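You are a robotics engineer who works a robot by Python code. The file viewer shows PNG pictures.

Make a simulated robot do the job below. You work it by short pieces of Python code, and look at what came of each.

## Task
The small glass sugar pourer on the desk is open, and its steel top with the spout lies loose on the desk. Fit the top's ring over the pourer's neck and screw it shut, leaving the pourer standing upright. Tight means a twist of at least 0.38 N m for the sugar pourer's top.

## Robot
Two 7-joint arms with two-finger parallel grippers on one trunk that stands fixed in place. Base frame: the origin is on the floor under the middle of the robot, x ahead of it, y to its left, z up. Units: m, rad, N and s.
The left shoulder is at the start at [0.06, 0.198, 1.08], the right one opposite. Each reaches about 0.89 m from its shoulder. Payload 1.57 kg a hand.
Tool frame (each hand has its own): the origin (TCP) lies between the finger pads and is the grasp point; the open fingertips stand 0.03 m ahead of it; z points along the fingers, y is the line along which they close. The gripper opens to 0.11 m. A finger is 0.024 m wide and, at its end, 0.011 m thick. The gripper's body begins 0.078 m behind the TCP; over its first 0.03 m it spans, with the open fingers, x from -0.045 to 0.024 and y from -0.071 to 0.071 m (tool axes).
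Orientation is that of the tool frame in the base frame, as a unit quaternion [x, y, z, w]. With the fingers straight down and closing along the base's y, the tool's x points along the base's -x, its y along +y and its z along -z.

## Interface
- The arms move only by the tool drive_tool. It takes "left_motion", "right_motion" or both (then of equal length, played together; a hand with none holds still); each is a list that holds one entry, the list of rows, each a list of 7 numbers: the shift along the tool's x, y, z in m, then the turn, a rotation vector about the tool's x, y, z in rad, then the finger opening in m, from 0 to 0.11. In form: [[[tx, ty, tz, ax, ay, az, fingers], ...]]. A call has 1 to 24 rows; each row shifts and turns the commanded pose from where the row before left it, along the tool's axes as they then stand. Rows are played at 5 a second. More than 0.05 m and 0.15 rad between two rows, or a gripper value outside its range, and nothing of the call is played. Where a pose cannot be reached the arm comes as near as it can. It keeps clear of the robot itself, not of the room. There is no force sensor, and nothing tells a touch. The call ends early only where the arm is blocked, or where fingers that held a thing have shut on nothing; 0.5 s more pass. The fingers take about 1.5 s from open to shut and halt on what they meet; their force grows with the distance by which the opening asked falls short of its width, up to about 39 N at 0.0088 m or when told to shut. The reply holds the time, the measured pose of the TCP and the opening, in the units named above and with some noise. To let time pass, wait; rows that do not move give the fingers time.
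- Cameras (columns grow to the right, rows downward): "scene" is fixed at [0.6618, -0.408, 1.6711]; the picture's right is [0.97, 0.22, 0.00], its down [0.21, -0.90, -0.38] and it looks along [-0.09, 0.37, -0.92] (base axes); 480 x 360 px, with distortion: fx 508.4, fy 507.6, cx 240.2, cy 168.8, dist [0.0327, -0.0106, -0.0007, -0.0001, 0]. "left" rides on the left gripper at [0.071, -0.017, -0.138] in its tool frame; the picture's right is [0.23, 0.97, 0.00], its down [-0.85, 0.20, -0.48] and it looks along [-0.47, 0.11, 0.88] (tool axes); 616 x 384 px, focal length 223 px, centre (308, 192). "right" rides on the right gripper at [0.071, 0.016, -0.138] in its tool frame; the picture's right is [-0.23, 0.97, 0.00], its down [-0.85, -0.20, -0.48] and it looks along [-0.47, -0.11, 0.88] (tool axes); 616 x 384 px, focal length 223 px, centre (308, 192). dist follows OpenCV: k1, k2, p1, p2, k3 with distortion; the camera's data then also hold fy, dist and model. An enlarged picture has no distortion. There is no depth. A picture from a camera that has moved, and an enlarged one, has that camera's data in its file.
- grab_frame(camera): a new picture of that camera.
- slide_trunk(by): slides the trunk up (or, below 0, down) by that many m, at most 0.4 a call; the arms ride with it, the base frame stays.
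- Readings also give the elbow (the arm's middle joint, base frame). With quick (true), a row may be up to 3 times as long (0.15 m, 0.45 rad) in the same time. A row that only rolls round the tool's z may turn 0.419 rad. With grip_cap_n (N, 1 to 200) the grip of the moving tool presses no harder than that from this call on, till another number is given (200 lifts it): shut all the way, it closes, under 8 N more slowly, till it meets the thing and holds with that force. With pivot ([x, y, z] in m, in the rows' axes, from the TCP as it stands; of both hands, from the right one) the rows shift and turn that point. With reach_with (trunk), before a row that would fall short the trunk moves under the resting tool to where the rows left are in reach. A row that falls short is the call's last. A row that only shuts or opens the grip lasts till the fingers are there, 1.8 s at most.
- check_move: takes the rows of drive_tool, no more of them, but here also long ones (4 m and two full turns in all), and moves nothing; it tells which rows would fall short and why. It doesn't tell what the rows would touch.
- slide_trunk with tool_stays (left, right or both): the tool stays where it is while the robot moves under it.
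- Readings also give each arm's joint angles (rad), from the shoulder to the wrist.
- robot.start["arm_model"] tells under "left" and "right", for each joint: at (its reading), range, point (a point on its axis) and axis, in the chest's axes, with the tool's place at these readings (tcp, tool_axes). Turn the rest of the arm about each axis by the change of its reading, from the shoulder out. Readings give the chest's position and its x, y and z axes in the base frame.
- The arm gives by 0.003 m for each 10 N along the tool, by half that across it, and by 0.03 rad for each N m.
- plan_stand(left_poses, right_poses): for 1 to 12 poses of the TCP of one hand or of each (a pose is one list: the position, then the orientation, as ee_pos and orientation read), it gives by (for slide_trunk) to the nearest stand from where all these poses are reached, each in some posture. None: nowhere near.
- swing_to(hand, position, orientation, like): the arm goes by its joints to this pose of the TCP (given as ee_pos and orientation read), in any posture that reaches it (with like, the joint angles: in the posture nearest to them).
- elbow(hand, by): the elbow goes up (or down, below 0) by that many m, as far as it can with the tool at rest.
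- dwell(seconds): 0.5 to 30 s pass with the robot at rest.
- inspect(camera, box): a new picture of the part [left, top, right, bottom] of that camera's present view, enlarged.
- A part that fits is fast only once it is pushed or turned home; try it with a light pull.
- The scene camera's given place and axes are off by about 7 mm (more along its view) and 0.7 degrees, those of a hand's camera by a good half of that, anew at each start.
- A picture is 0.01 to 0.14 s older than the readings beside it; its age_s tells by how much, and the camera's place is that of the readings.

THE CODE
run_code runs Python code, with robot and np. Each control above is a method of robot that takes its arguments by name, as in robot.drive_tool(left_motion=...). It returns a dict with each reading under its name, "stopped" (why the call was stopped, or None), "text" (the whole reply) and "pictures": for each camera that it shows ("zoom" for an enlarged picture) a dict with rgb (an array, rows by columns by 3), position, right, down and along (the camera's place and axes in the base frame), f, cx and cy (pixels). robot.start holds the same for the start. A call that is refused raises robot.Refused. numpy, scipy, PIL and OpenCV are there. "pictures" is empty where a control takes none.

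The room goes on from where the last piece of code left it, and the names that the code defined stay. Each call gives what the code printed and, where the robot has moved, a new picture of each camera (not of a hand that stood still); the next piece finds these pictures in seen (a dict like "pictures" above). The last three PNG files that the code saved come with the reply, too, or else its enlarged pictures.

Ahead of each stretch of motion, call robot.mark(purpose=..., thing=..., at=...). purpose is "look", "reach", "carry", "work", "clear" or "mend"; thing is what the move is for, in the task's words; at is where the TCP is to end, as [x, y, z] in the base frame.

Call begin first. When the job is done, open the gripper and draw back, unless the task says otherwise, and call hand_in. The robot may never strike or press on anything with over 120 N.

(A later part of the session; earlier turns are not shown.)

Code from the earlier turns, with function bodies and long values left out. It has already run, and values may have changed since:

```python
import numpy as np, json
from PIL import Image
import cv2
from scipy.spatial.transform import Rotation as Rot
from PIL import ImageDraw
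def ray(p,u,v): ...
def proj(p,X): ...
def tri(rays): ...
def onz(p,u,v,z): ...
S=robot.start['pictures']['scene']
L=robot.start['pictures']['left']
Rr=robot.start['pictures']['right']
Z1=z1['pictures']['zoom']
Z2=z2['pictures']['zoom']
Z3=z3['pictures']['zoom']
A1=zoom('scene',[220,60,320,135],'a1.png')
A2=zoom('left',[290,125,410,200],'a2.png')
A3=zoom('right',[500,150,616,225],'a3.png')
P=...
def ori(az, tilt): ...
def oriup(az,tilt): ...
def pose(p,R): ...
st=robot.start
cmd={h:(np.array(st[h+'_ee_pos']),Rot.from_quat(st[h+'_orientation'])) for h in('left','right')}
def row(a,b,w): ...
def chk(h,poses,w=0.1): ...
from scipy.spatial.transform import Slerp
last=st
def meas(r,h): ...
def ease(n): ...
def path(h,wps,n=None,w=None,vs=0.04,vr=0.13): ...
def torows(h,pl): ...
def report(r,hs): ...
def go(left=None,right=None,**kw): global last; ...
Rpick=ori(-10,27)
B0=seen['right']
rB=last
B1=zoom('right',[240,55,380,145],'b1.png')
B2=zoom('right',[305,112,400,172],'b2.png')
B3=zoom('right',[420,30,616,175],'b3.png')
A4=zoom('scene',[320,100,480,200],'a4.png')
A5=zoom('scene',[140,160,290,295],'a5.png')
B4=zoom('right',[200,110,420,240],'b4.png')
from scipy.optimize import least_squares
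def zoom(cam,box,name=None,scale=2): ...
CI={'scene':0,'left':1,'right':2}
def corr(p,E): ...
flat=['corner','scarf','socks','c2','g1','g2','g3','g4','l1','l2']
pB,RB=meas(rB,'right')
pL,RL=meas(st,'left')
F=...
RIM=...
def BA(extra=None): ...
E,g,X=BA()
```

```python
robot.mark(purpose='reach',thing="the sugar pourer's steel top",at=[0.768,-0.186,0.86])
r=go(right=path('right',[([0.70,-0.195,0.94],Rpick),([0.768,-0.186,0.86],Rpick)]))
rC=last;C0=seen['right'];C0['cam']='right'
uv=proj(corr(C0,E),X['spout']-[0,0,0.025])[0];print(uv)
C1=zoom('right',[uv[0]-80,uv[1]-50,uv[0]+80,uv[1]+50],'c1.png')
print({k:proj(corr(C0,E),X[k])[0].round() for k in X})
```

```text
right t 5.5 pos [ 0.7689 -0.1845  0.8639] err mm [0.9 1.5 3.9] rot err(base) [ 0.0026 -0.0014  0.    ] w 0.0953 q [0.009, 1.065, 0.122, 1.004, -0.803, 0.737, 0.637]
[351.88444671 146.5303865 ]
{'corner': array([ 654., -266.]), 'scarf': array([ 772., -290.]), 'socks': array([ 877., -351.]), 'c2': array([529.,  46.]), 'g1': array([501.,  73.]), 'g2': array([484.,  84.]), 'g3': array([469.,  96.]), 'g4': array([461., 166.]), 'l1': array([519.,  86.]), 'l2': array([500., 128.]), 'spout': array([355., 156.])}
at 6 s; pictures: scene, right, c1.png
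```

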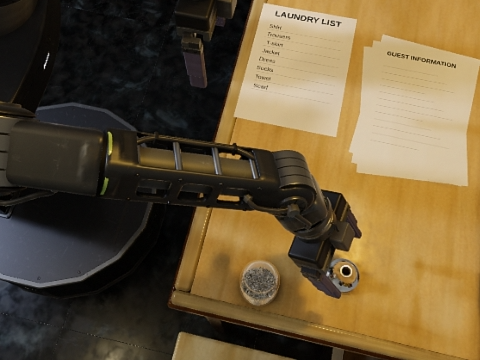

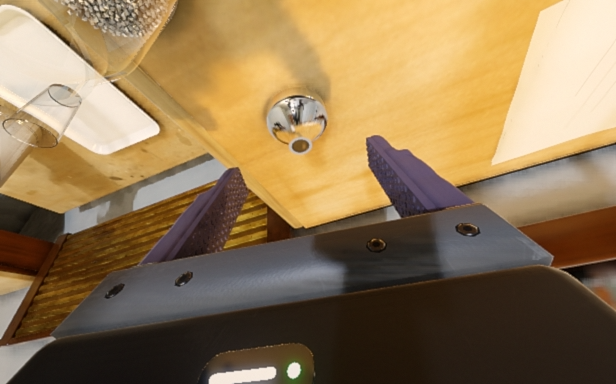

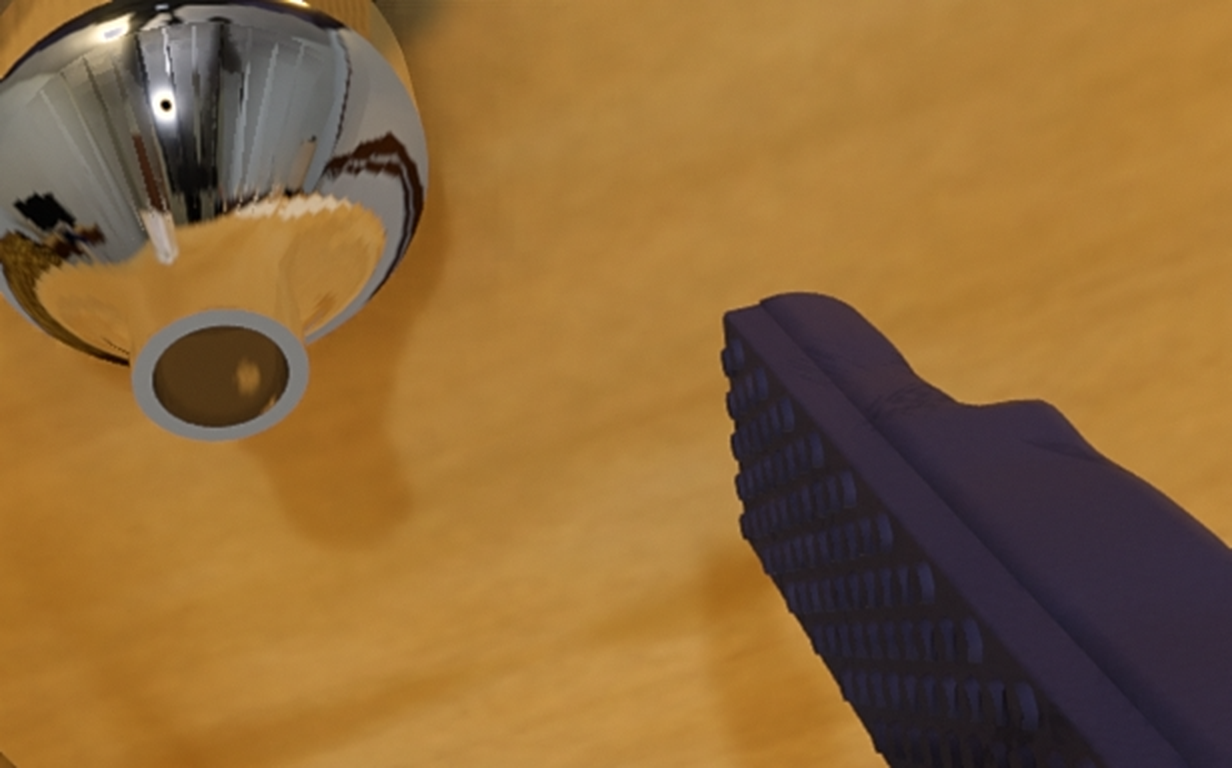

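```python
C0=seen['right'];C0['cam']='right'
C2=zoom('right',[230,80,365,164],'c2.png')
C3=zoom('right',[400,0,616,175],'c3.png')
C4=zoom('right',[30,0,190,100],'c4.png')
print(C4['r'])
```

```text
{'stopped': None, 'text': '3.84 times; it has an f, cx and cy of its own', '3.84 times; it has an f, cx and cy of its own': ''}
at 6 s; pictures: c2.png, c3.png, c4.png
```

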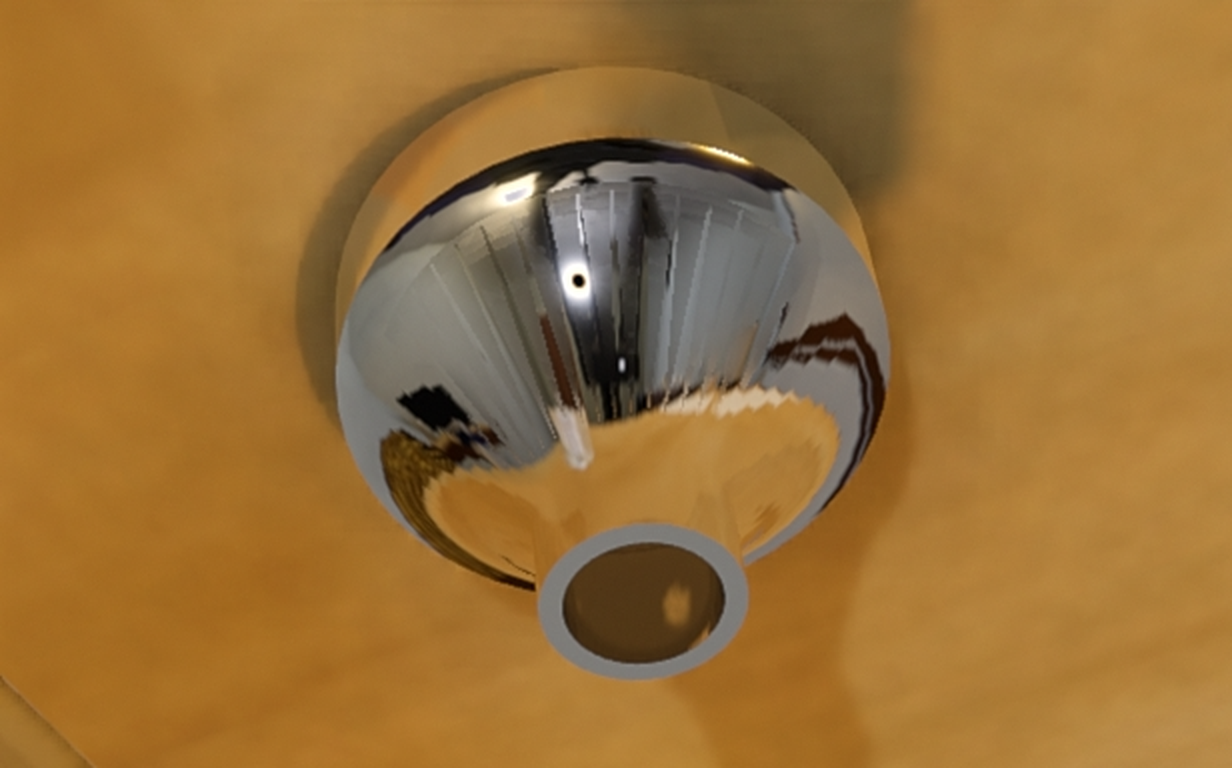

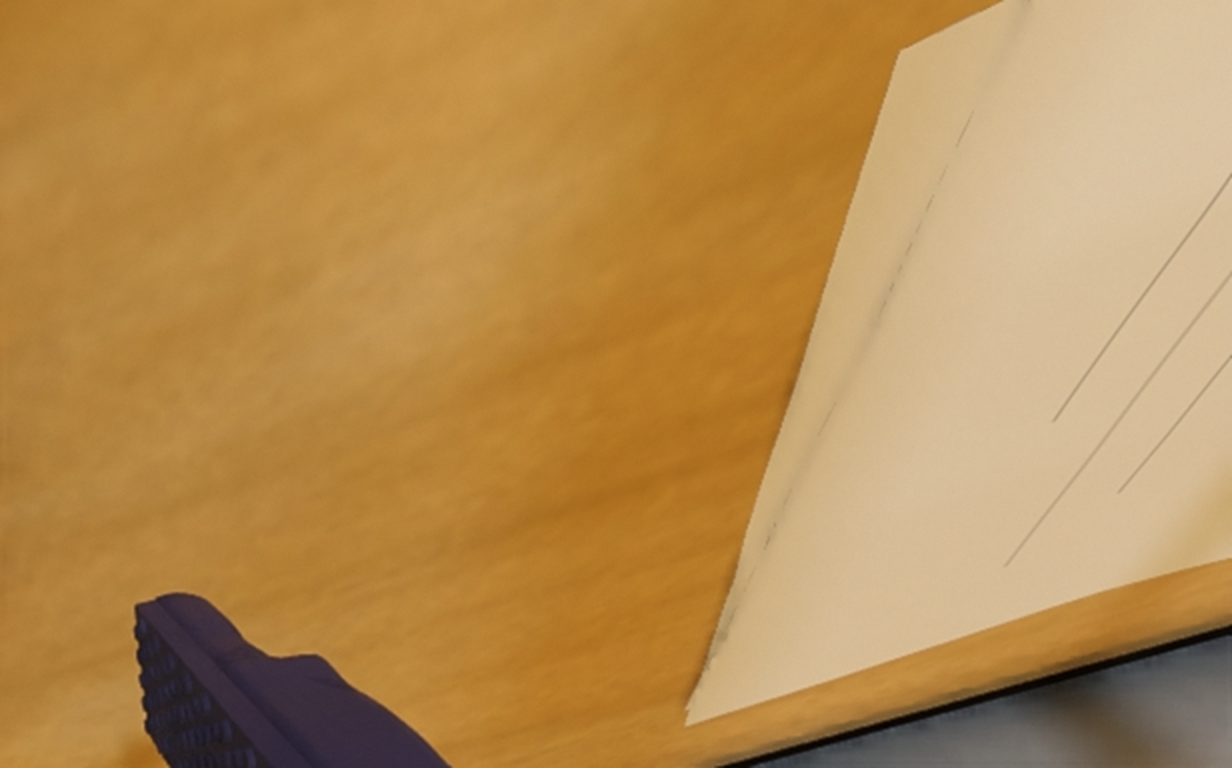

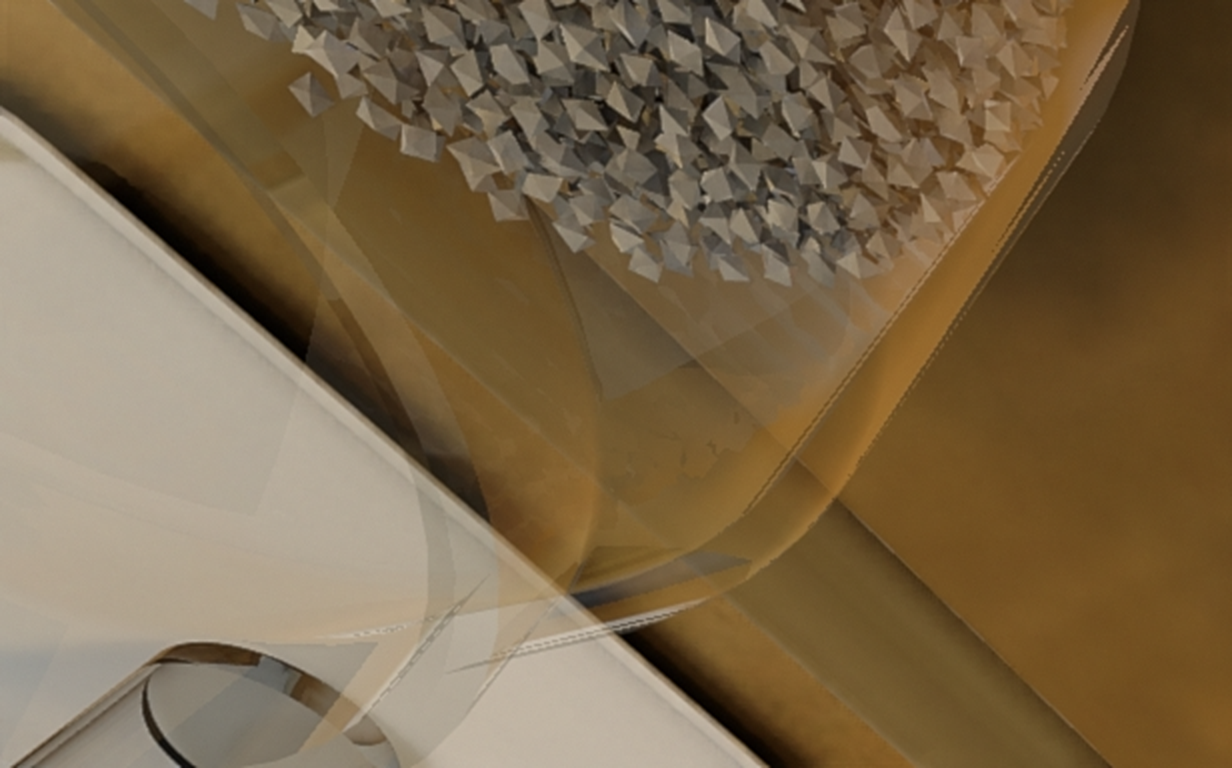

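```python
C5=zoom('right',[210,150,360,244],'c5.png')
C6=zoom('scene',[280,235,380,310],'c6.png')
r=robot.grab_frame(camera='right');print(r['text']);print({k:v for k,v in r['pictures']['right'].items() if k!='rgb'})
for p in (C0,C1,C2,C3,C4,C5): print(p['position'],p['along'],p['right'])
print(rC['text'])
```

```text
taken
{'position': array([ 0.6476, -0.1451,  0.9546]), 'right': array([0.3691, 0.9233, 0.1057]), 'down': array([ 0.5019, -0.2938,  0.8135]), 'along': array([ 0.7822, -0.2473, -0.5719]), 'f': 222.8, 'cx': 308.0, 'cy': 192.0, 'age_s': 0.039}
[ 0.6476 -0.1451  0.9546] [ 0.7822 -0.2473 -0.5719] [0.3691 0.9233 0.1057]
[ 0.6476 -0.1451  0.9546] [ 0.7822 -0.2473 -0.5719] [0.3691 0.9233 0.1057]
[ 0.6476 -0.1451  0.9546] [ 0.7822 -0.2473 -0.5719] [0.3691 0.9233 0.1057]
[ 0.6476 -0.1451  0.9546] [ 0.7822 -0.2473 -0.5719] [0.3691 0.9233 0.1057]
[ 0.6476 -0.1451  0.9546] [ 0.7822 -0.2473 -0.5719] [0.3691 0.9233 0.1057]
[ 0.6476 -0.1451  0.9546] [ 0.7822 -0.2473 -0.5719] [0.3691 0.9233 0.1057]
t: 5.5
left_ee_pos: [0.4967, 0.0675, 1.0156]
left_orientation: [0.0, 1.0, -0.001, -0.001]
left_grip_width: 0.1098
left_joint angles: [-0.648, 0.459, -0.311, 1.66, -0.208, 1.175, 0.452]
left_elbow: [0.1994, 0.199, 1.3551]
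right_ee_pos: [0.7689, -0.1845, 0.8639]
right_orientation: [0.085, 0.968, -0.019, 0.233]
right_grip_width: 0.0953
right_joint angles: [0.009, 1.065, 0.122, 1.004, -0.803, 0.737, 0.637]
right_elbow: [0.346, -0.2369, 1.1905]
right joints allow a turn about the tool's z of: [2.967, -3.665]
trunk travel left (down, up): [-0.528, 0.062]
chest position: [0.0016, 0.0001, 1.0801]
chest axes: [[1.0, 0.0, -0.0023], [0.0, 1.0, 0.0002], [0.0023, -0.0002, 1.0]]
at 6 s; pictures: c5.png, c6.png
```

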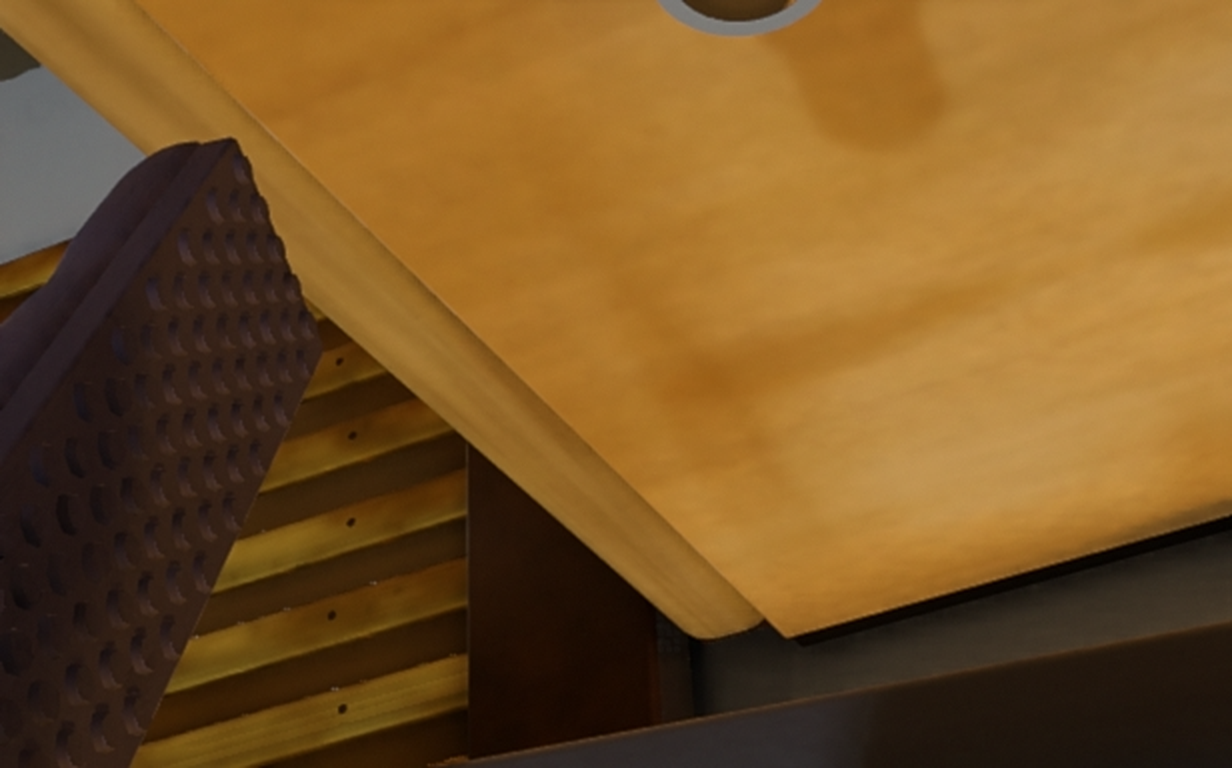

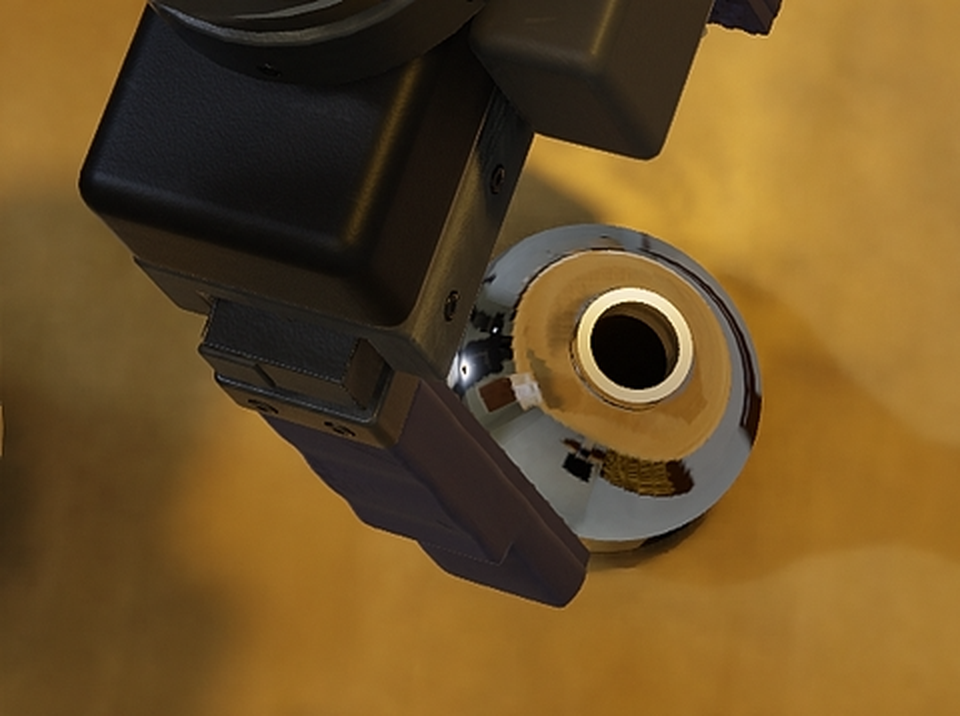

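```python
pC,RC=meas(rC,'right')
P['g3'].append((C3,900,50));P['g4'].append((C3,686,726));P['l2'].append((C3,1054,421));P['spout'].append((C2,643,601))
P['l3']=[(A4,777,351),(B3,618,609),(C3,1005,566)];P['dc']=[(B4,775,576),(C5,788,638)];flat+=['l3']
F.append((C6,590,552,pC,RC,-1,-0.0476))
BOT=[(C2,u,v) for u,v in[(610,66),(520,80),(440,120),(380,175),(345,250),(700,79),(770,111),(830,170),(862,225)]]+[(B2,u,v) for u,v in[(620,191),(540,207),(470,245),(410,305),(690,202),(750,240)]]+[(Z2,u,v) for u,v in[(450,541),(370,522),(305,460),(279,380)]]
TOP=[(C2,u,v) for u,v in[(620,138),(520,155),(440,198),(380,255),(720,148),(790,185),(850,245),(337,390),(360,470),(430,545),(890,370),(870,450),(820,515)]]+[(B2,u,v) for u,v in[(640,248),(560,265),(480,305),(420,370),(397,440),(420,505),(740,275),(770,445)]]+[(Z2,u,v) for u,v in[(450,189),(560,226),(629,360),(590,470),(460,529),(340,235)]]
def BA(useF=True,foc=0.004):
    keys=list(P);X0=np.array([tri([ray(p,u/2,w/2) for p,u,w in P[k]])[0] for k in keys])
    def un(x): return x[:21].reshape(3,7),x[21:31],x[31:].reshape(-1,3)
    def res(x):
        E,g,X=un(x);r=[]
        r+=list(E[0]/[.005,.005,.008,.008,.008,.008,foc])+list(E[1]/([.0025]*3+[.0045]*3+[foc]))+list(E[2]/([.0025]*3+[.0045]*3+[foc]))
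        cache={}
        def cr(p):
            if id(p) not in cache: cache[id(p)]=corr(p,E)
            return cache[id(p)]
        for k,Xk in zip(keys,X):
            for p,u,v in P[k]:
                q=cr(p);d=np.linalg.norm(Xk-q['position'])
                r+=list((proj(q,Xk)[0]-[u/2,v/2])/np.hypot(0.8,p['f']*(0.0005 if p['cam']=='scene' else np.hypot(0.0012,0.0003/d))))
            if k in flat: r.append((Xk[2]-g[0]-0.001)/0.0015)
        if useF:
          for p,u,v,t,R,sx,y in F:
            Xk=t+R.apply([sx*g[1],y+np.sign(y)*g[3],g[2]]);q=cr(p);d=np.linalg.norm(Xk-q['position'])
            r+=list((proj(q,Xk)[0]-[u/2,v/2])/(p['f']*0.0007/d))
        r+=[(g[1]-0.011)/0.002,(g[2]-0.03)/0.001,(g[3]-0.001)/0.0015]
        for p,u,v in RIM:
            Y=onz(cr(p),u/2,v/2,g[6]);r.append((np.linalg.norm(Y[:2]-g[4:6])-g[7])/0.001)
        c=X[keys.index('spout')][:2]
        for LL,z in((BOT,g[0]),(TOP,g[0]+g[9])):
            for p,u,v in LL:
                Y=onz(cr(p),u/2,v/2,z);r.append((np.linalg.norm(Y[:2]-c)-g[8])/0.0007)
        return np.array(r)
    x0=np.r_[np.zeros(21),0.75,0.009,0.03,0,0.655,-0.25,0.85,0.028,0.03,0.012,X0.ravel()]
    s=least_squares(res,x0,x_scale=0.003);C=np.linalg.inv(s.jac.T@s.jac);sd=np.sqrt(np.diag(C))
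    E,g,X=un(s.x);print('cost',2*s.cost,len(s.fun)-len(x0));print(E.round(4));print('g',g.round(4),un(sd)[1].round(4))
    for k,Xk,sk in zip(keys,X,un(sd)[2]):
        if k in('spout','dc','corner','c2'):print(k,Xk.round(4),sk.round(4))
    return E,g,dict(zip(keys,X))
def corr(p,E):
    e=E[CI[p['cam']]];M=np.array([p['right'],p['down'],p['along']]).T
    M2=M@Rot.from_rotvec(e[3:6]).as_matrix()
    q=dict(p);q['position']=p['position']+M@e[:3];q['right'],q['down'],q['along']=M2.T;q['f']=p['f']*(1+e[6]);return q
BA(False);E,g,X=BA()
```

```text
cost 33.06911480085632 103
[[-0.0036 -0.0041  0.0033  0.0114 -0.0092  0.0008  0.0018]
 [ 0.0004 -0.0009 -0.0015  0.0027  0.003  -0.0038 -0.0014]
 [ 0.0009 -0.0001  0.0049 -0.0017 -0.0011 -0.0005  0.002 ]]
g [ 0.7604  0.011   0.03    0.001   0.6475 -0.241   0.857   0.0255  0.0292  0.0124] [0.0022 0.002  0.001  0.0015 0.0029 0.0021 0.0035 0.0003 0.0002 0.0004]
corner [0.523  0.0825 0.7617] [0.0016 0.0022 0.0024]
c2 [0.7318 0.0831 0.761 ] [0.0019 0.0022 0.0024]
spout [ 0.7839 -0.189   0.8044] [0.0018 0.0019 0.0022]
dc [ 1.0289 -0.2787  0.7591] [0.0072 0.0029 0.0042]
cost 55.65667790260519 115
[[-0.0004 -0.0043  0.0002  0.0083 -0.0068 -0.001   0.0015]
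 [-0.0018  0.0039  0.0001  0.0033  0.0026 -0.0044 -0.0009]
 [ 0.002   0.0032  0.0106 -0.0017 -0.001   0.0005  0.0005]]
g [ 0.7593  0.0111  0.0291  0.0013  0.6527 -0.2419  0.8581  0.0254  0.0293  0.0125] [0.0014 0.0006 0.0009 0.0003 0.0025 0.001  0.0032 0.0003 0.0002 0.0004]
corner [0.5287 0.0816 0.7599] [0.0009 0.0009 0.0016]
c2 [0.7385 0.0824 0.7605] [0.0011 0.0011 0.0017]
spout [ 0.7908 -0.1903  0.8035] [0.0007 0.0004 0.0014]
dc [ 1.0348 -0.2799  0.7591] [0.0071 0.0023 0.0039]
at 6 s; pictures: none, as the robot has not moved
```

```python
topc=np.array([0.7908,-0.1903]);azv=np.array([np.cos(np.radians(-10)),np.sin(np.radians(-10))])
G=np.r_[topc-0.008*azv,0.7955]
robot.mark(purpose='reach',thing="the sugar pourer's steel top",at=G.tolist())
r=go(right=path('right',[(G,Rpick)],w=0.078,vs=0.022))
D1=zoom('right',[215,110,395,222],'d1.png')
D2=zoom('scene',[290,240,390,315],'d2.png')
```

```text
right t 7.2 pos [ 0.7836 -0.1878  0.7988] err mm [0.7 1.1 3.3] rot err(base) [ 0.0018  0.0011 -0.0042] w 0.078 q [0.035, 1.246, 0.106, 0.845, -0.798, 0.691, 0.604]
at 7 s; pictures: scene, right, d1.png, d2.png
```

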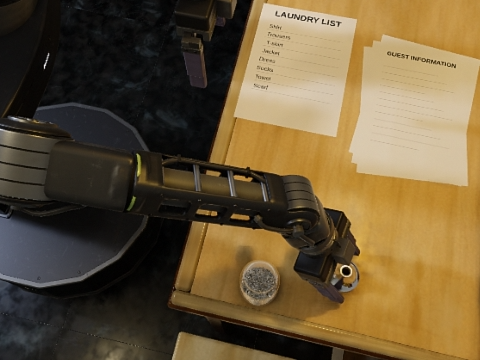

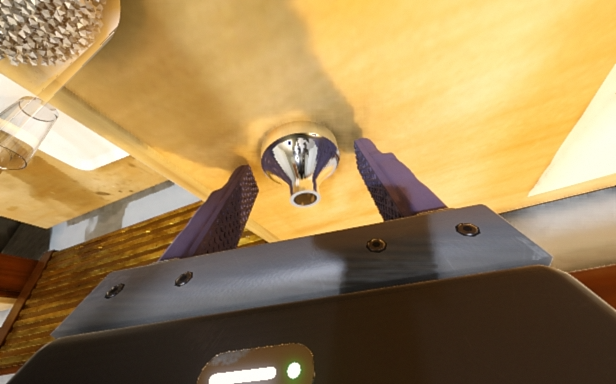

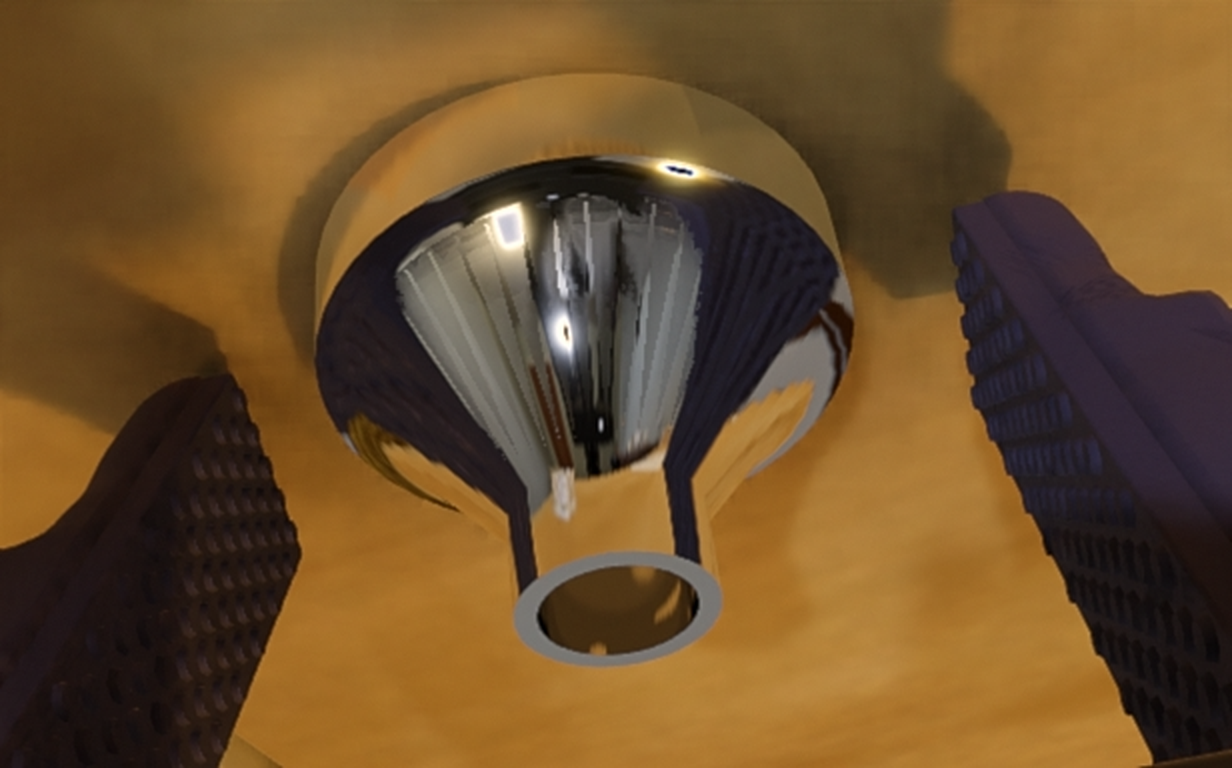

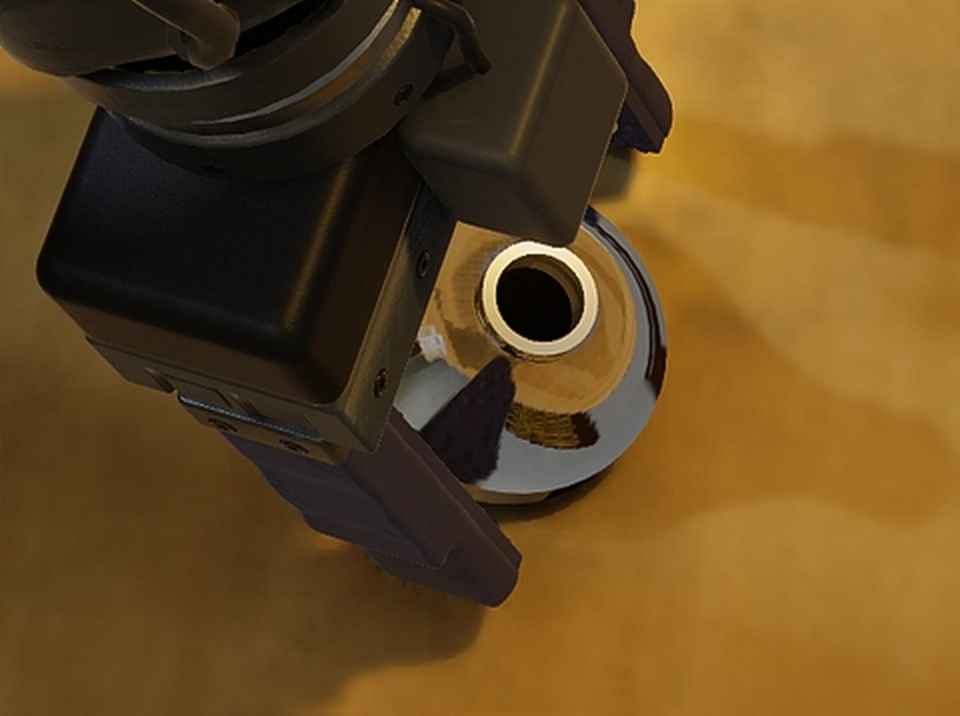

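```python
rD=last;pD,RD=meas(rD,'right')
P['spout'].append((D1,618,609))
BOT+=[(D1,u,v) for u,v in[(600,72),(500,87),(420,124),(350,185),(322,240),(690,85),(760,122),(810,175)]]
TOP+=[(D1,u,v) for u,v in[(600,155),(500,172),(410,213),(345,275),(315,355),(740,182),(810,235),(853,320),(820,415),(335,420)]]
F+=[(D1,953,209,pD,RD,1,0.039),(D1,231,373,pD,RD,1,-0.039),(D2,522,557,pD,RD,-1,-0.039),(D2,660,151,pD,RD,-1,0.039)]
E,g,X=BA()
print('ring bottom centre in tool',RD.inv().apply(np.r_[X['spout'][:2],g[0]]-pD))
print('corner',pD+RD.apply([g[1],0,g[2]]))
```

```text
cost 121.00358138544028 143
[[-0.0021 -0.0046  0.0021  0.0081 -0.0043 -0.0007  0.0014]
 [-0.0018  0.0039  0.0001  0.0004 -0.0003 -0.0038  0.0002]
 [ 0.0008  0.0027  0.0106 -0.0058  0.0036  0.0026  0.0062]]
g [ 0.7621  0.0108  0.0287  0.0011  0.6526 -0.2417  0.86    0.0253  0.0289  0.0123] [0.0011 0.0005 0.0009 0.0003 0.0025 0.001  0.0031 0.0003 0.0001 0.0004]
corner [0.5299 0.0805 0.7619] [0.0008 0.0008 0.0015]
c2 [0.7388 0.0806 0.7631] [0.0009 0.001  0.0015]
spout [ 0.7906 -0.1904  0.8058] [0.0006 0.0003 0.0011]
dc [ 1.0365 -0.2797  0.7598] [0.0071 0.0023 0.0038]
ring bottom centre in tool [ 0.0100431  -0.00136232  0.03604734]
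corner [ 0.78687826 -0.18834235  0.76830338]
at 7 s; pictures: none, as the robot has not moved
```

```python
def sync(h,r=None):
    p,R=meas(r or last,h);cmd[h]=(p,cmd[h][1])
sync('right')
G=cmd['right'][0]+Rpick.apply([0,-0.0013,0])+[-0.0005,0,-0.004]
robot.mark(purpose='reach',thing="the sugar pourer's steel top",at=G.tolist())
r=go(right=[(G,Rpick,0.07),(G,Rpick,0.0)],grip_cap_n=25)
rE=last
E1=zoom('right',[215,110,395,222],'e1.png')
```

```text
right t 8.7 pos [ 0.7826 -0.1879  0.7941] err mm [-0.3  1.2 -0.7] rot err(base) [-0.0016 -0.0049 -0.0008] w 0.0565 q [0.052, 1.25, 0.136, 0.857, -0.853, 0.686, 0.632]
at 9 s; pictures: scene, right, e1.png
```

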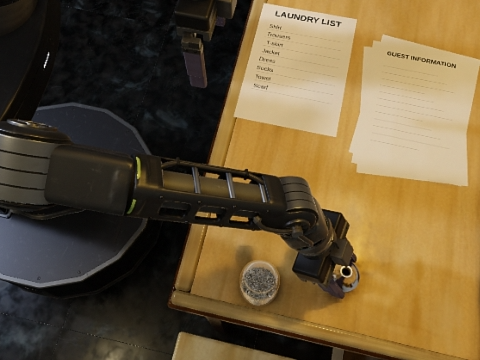

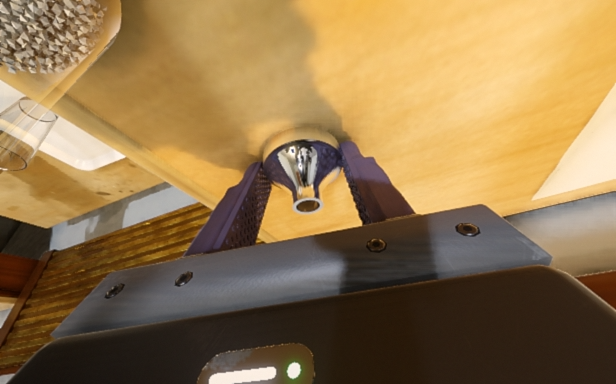

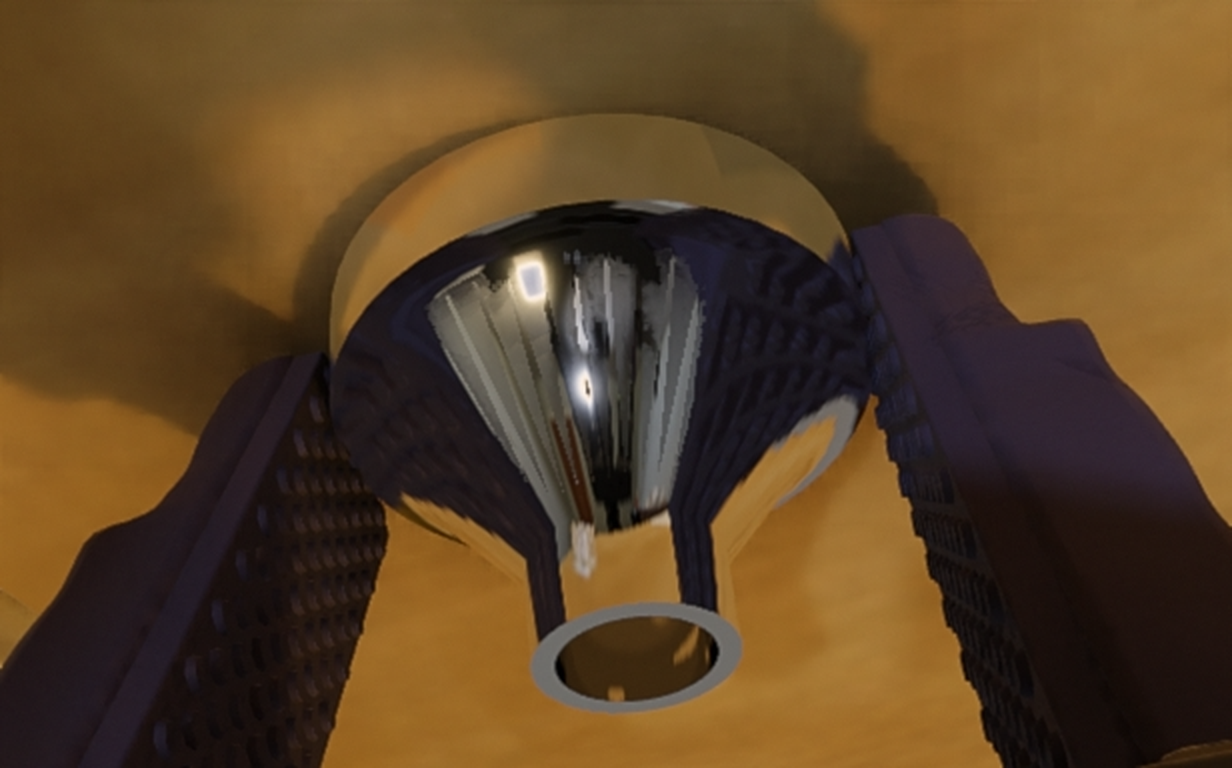

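```python
pE,RE=meas(rE,'right')
off=RE.inv().apply(np.array([0.7907,-0.1903,0.7605])-pE);off[1]=0;print(off)
axis_t=RE.inv().apply([0,0,1]);print(axis_t)
sync('right');sync('left')
jar=np.array([0.6527,-0.2418])
Rpl=ori(20,27.2);RLg=oriup(-70,75)
H=np.r_[jar,0.885]-Rpl.apply(off)
p0=cmd['right'][0]
pr=path('right',[(p0+[-0.003,0,0.05],Rpick),([0.74,-0.205,0.922],ori(0,27.1)),(H,Rpl)],n=15)
GL=np.r_[jar,0.80];preL=GL-RLg.apply([0,0,0.085])
pl=path('left',[([0.565,-0.04,0.89],Slerp([0,1],Rot.concatenate([cmd['left'][1],RLg]))(0.72)),(preL,RLg)],vr=0.14)
pr+= [pr[-1]]*(len(pl)-len(pr));print(len(pl))
print(robot.check_move(left_motion=[torows('left',pl)],right_motion=[torows('right',pr)])['text'])
```

```text
[0.00794841 0.         0.03370897]
[-0.45856898 -0.00070606 -0.88865854]
19
every row is in reach
at 9 s; pictures: scene
```

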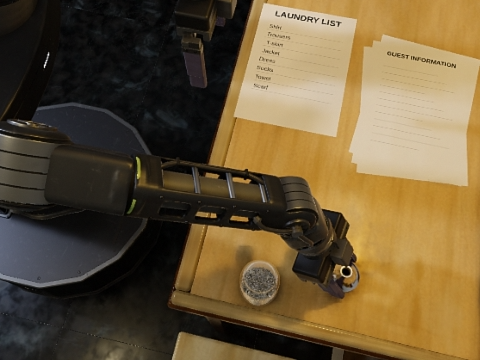

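```python
robot.mark(purpose='carry',thing="the sugar pourer's steel top",at=H.tolist())
r=go(left=pl,right=pr);rF=last;print(r['text'])
def zat(cam,Xp,hw,name):
    p=robot.grab_frame(camera=cam)['pictures'][cam];p['cam']=cam
    u,v=proj(corr(p,E),Xp)[0];Hh,W=p['rgb'].shape[:2];hh=hw*Hh/W
    u=np.clip(u,hw,W-hw);v=np.clip(v,hh,Hh-hh)
    return zoom(cam,[u-hw,v-hh,u+hw,v+hh],name)
F1=zat('left',np.r_[jar,0.83],140,'f1.png')
F2=zat('right',np.r_[jar,0.845],125,'f2.png')
```

```text
left t 13.0 pos [ 0.623  -0.1646  0.8226] err mm [-1.6  0.   0.6] rot err(base) [ 0.0048  0.0016 -0.0002] w 0.1098 q [0.037, 1.295, 0.239, 1.41, 1.592, 0.651, 0.375]
right t 13.0 pos [ 0.6435 -0.246   0.9175] err mm [-1.4 -1.3 -1.1] rot err(base) [0.0039 0.0017 0.0015] w 0.0565 q [0.494, 0.579, 0.48, 1.66, -0.681, 0.572, -0.063]
t: 13.0
left_ee_pos: [0.623, -0.1646, 0.8226]
left_orientation: [0.651, -0.456, 0.497, 0.348]
left_grip_width: 0.1098
left_joint angles: [0.037, 1.295, 0.239, 1.41, 1.592, 0.651, 0.375]
left_elbow: [0.3654, 0.2178, 1.1249]
right_ee_pos: [0.6435, -0.246, 0.9175]
right_orientation: [-0.169, 0.957, 0.043, 0.231]
right_grip_width: 0.0565
right_joint angles: [0.494, 0.579, 0.48, 1.66, -0.681, 0.572, -0.063]
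right_elbow: [0.2412, -0.355, 1.281]
left joints allow a turn about the tool's z of: [3.316, -2.618]
right joints allow a turn about the tool's z of: [4.189, -3.142]
trunk travel left (down, up): [-0.528, 0.062]
chest position: [0.003, -0.0015, 1.0798]
chest axes: [[1.0, 0.0, -0.0024], [0.0, 1.0, 0.0008], [0.0024, -0.0008, 1.0]]
at 13 s; pictures: scene, right, left, f1.png, f2.png
```

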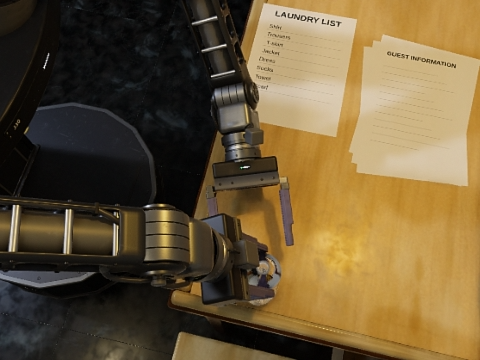

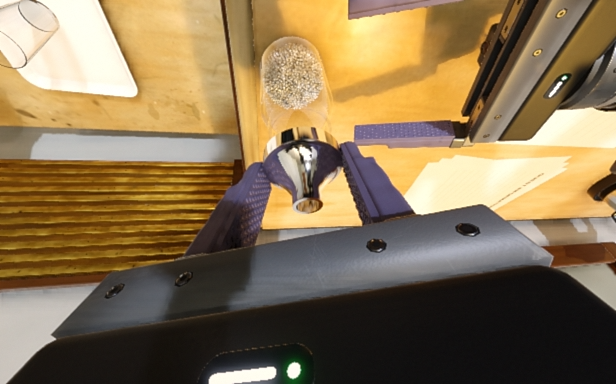

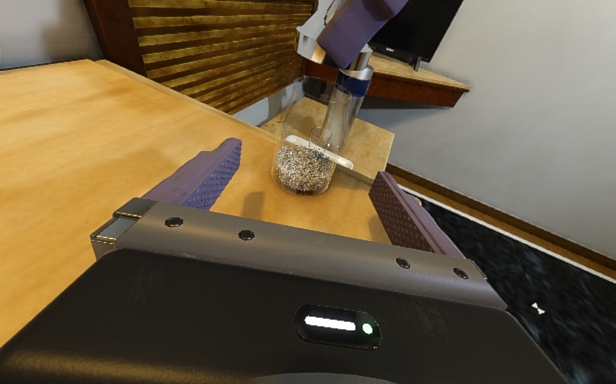

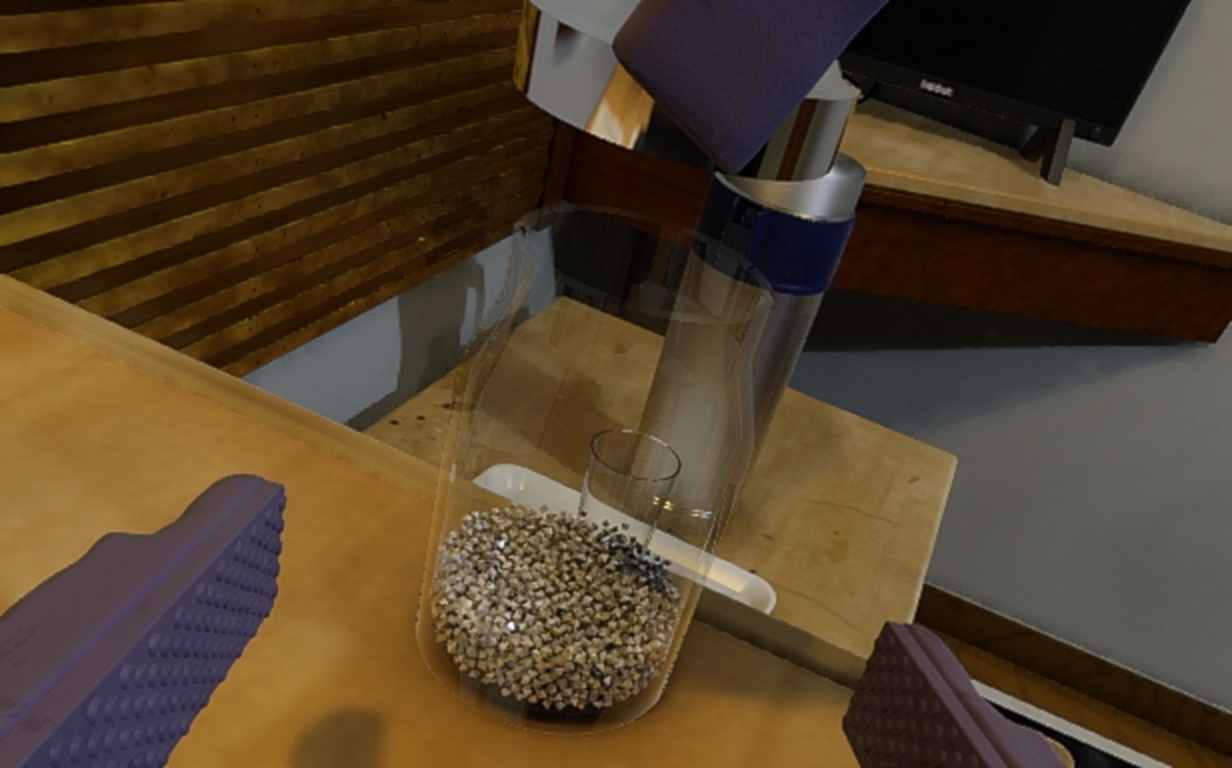

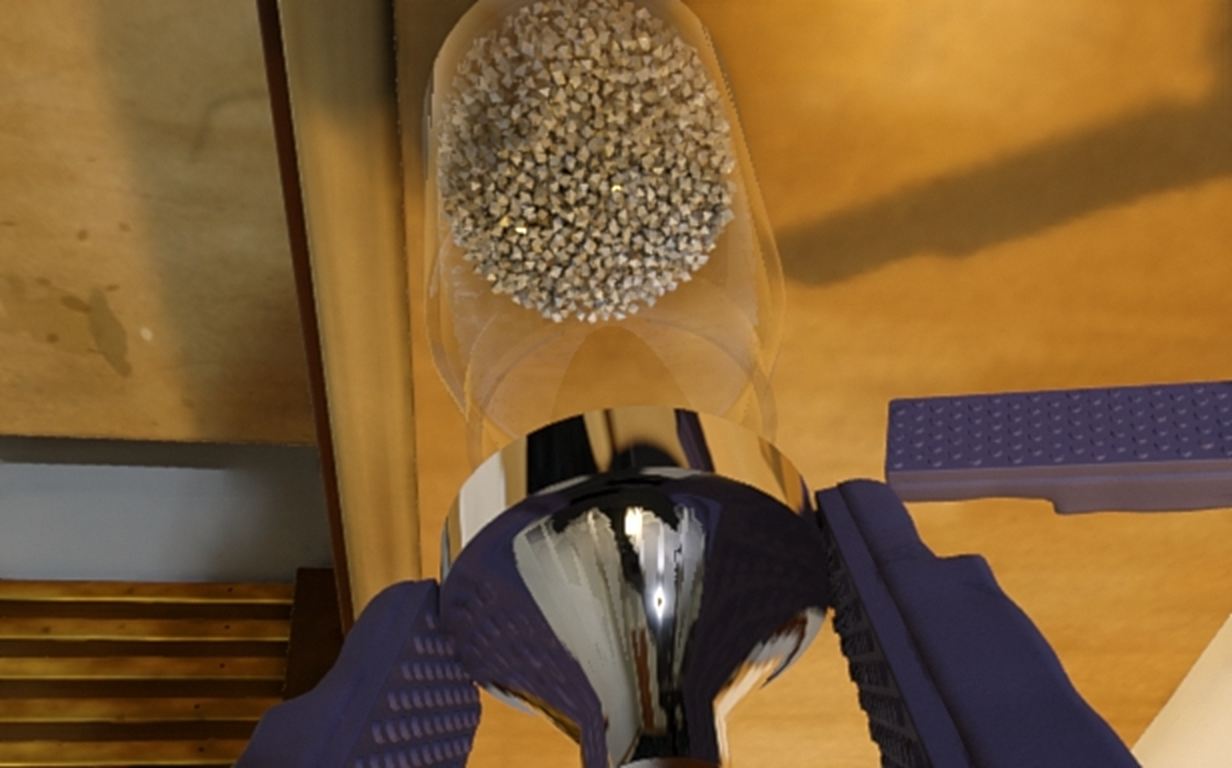

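```python
def circ(c,r,ax=(0,0,1),n=90):
    ax=np.array(ax,float);ax/=np.linalg.norm(ax);a=np.cross(ax,[1,0,0]);a/=np.linalg.norm(a);b=np.cross(ax,a)
    t=np.linspace(0,2*np.pi,n,endpoint=False)[:,None];return np.array(c)+r*(np.cos(t)*a+np.sin(t)*b)
def over(p,sets,name,enh=False):
    a=p['rgb']
    if enh:
        lab=cv2.cvtColor(a,cv2.COLOR_RGB2LAB);lab[...,0]=cv2.createCLAHE(3,(6,6)).apply(lab[...,0]);a=cv2.cvtColor(lab,cv2.COLOR_LAB2RGB)
    im=Image.fromarray(a);im=im.resize((im.width*2,im.height*2),Image.LANCZOS);d=ImageDraw.Draw(im);q=corr(p,E)
    for pts,col in sets:
        for u,v in proj(q,pts)*2: d.ellipse([u-1.2,v-1.2,u+1.2,v+1.2],fill=col)
    im.save(name)
def model(r,jar,zm=0.858):
    p,R=meas(r,'right');c=p+R.apply(off);ax=R.apply(axis_t)
    pl_,Rl=meas(r,'left');w=r['left_grip_width']/2+0.001
    return [(circ(np.r_[jar,zm],0.0254),'red'),(circ(np.r_[jar,0.762],0.031),'red'),(circ(np.r_[jar,0.828],0.033),'magenta'),(circ(c,0.0292,ax),'lime'),(circ(c+ax*0.0124,0.0292,ax),'lime'),
      (pl_+Rl.apply([[a,b,0.029] for a in(-.011,.011) for b in(-w,w)]),'cyan')]
F3=zoom('left',[250,10,420,116]);F4=zoom('right',[200,30,400,155])
over(F1,model(rF,jar),'f1.png');over(F3,model(rF,jar),'f3.png',True);over(F4,model(rF,jar),'f4.png')
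```

```text
at 13 s; pictures: f1.png, f3.png, f4.png
```

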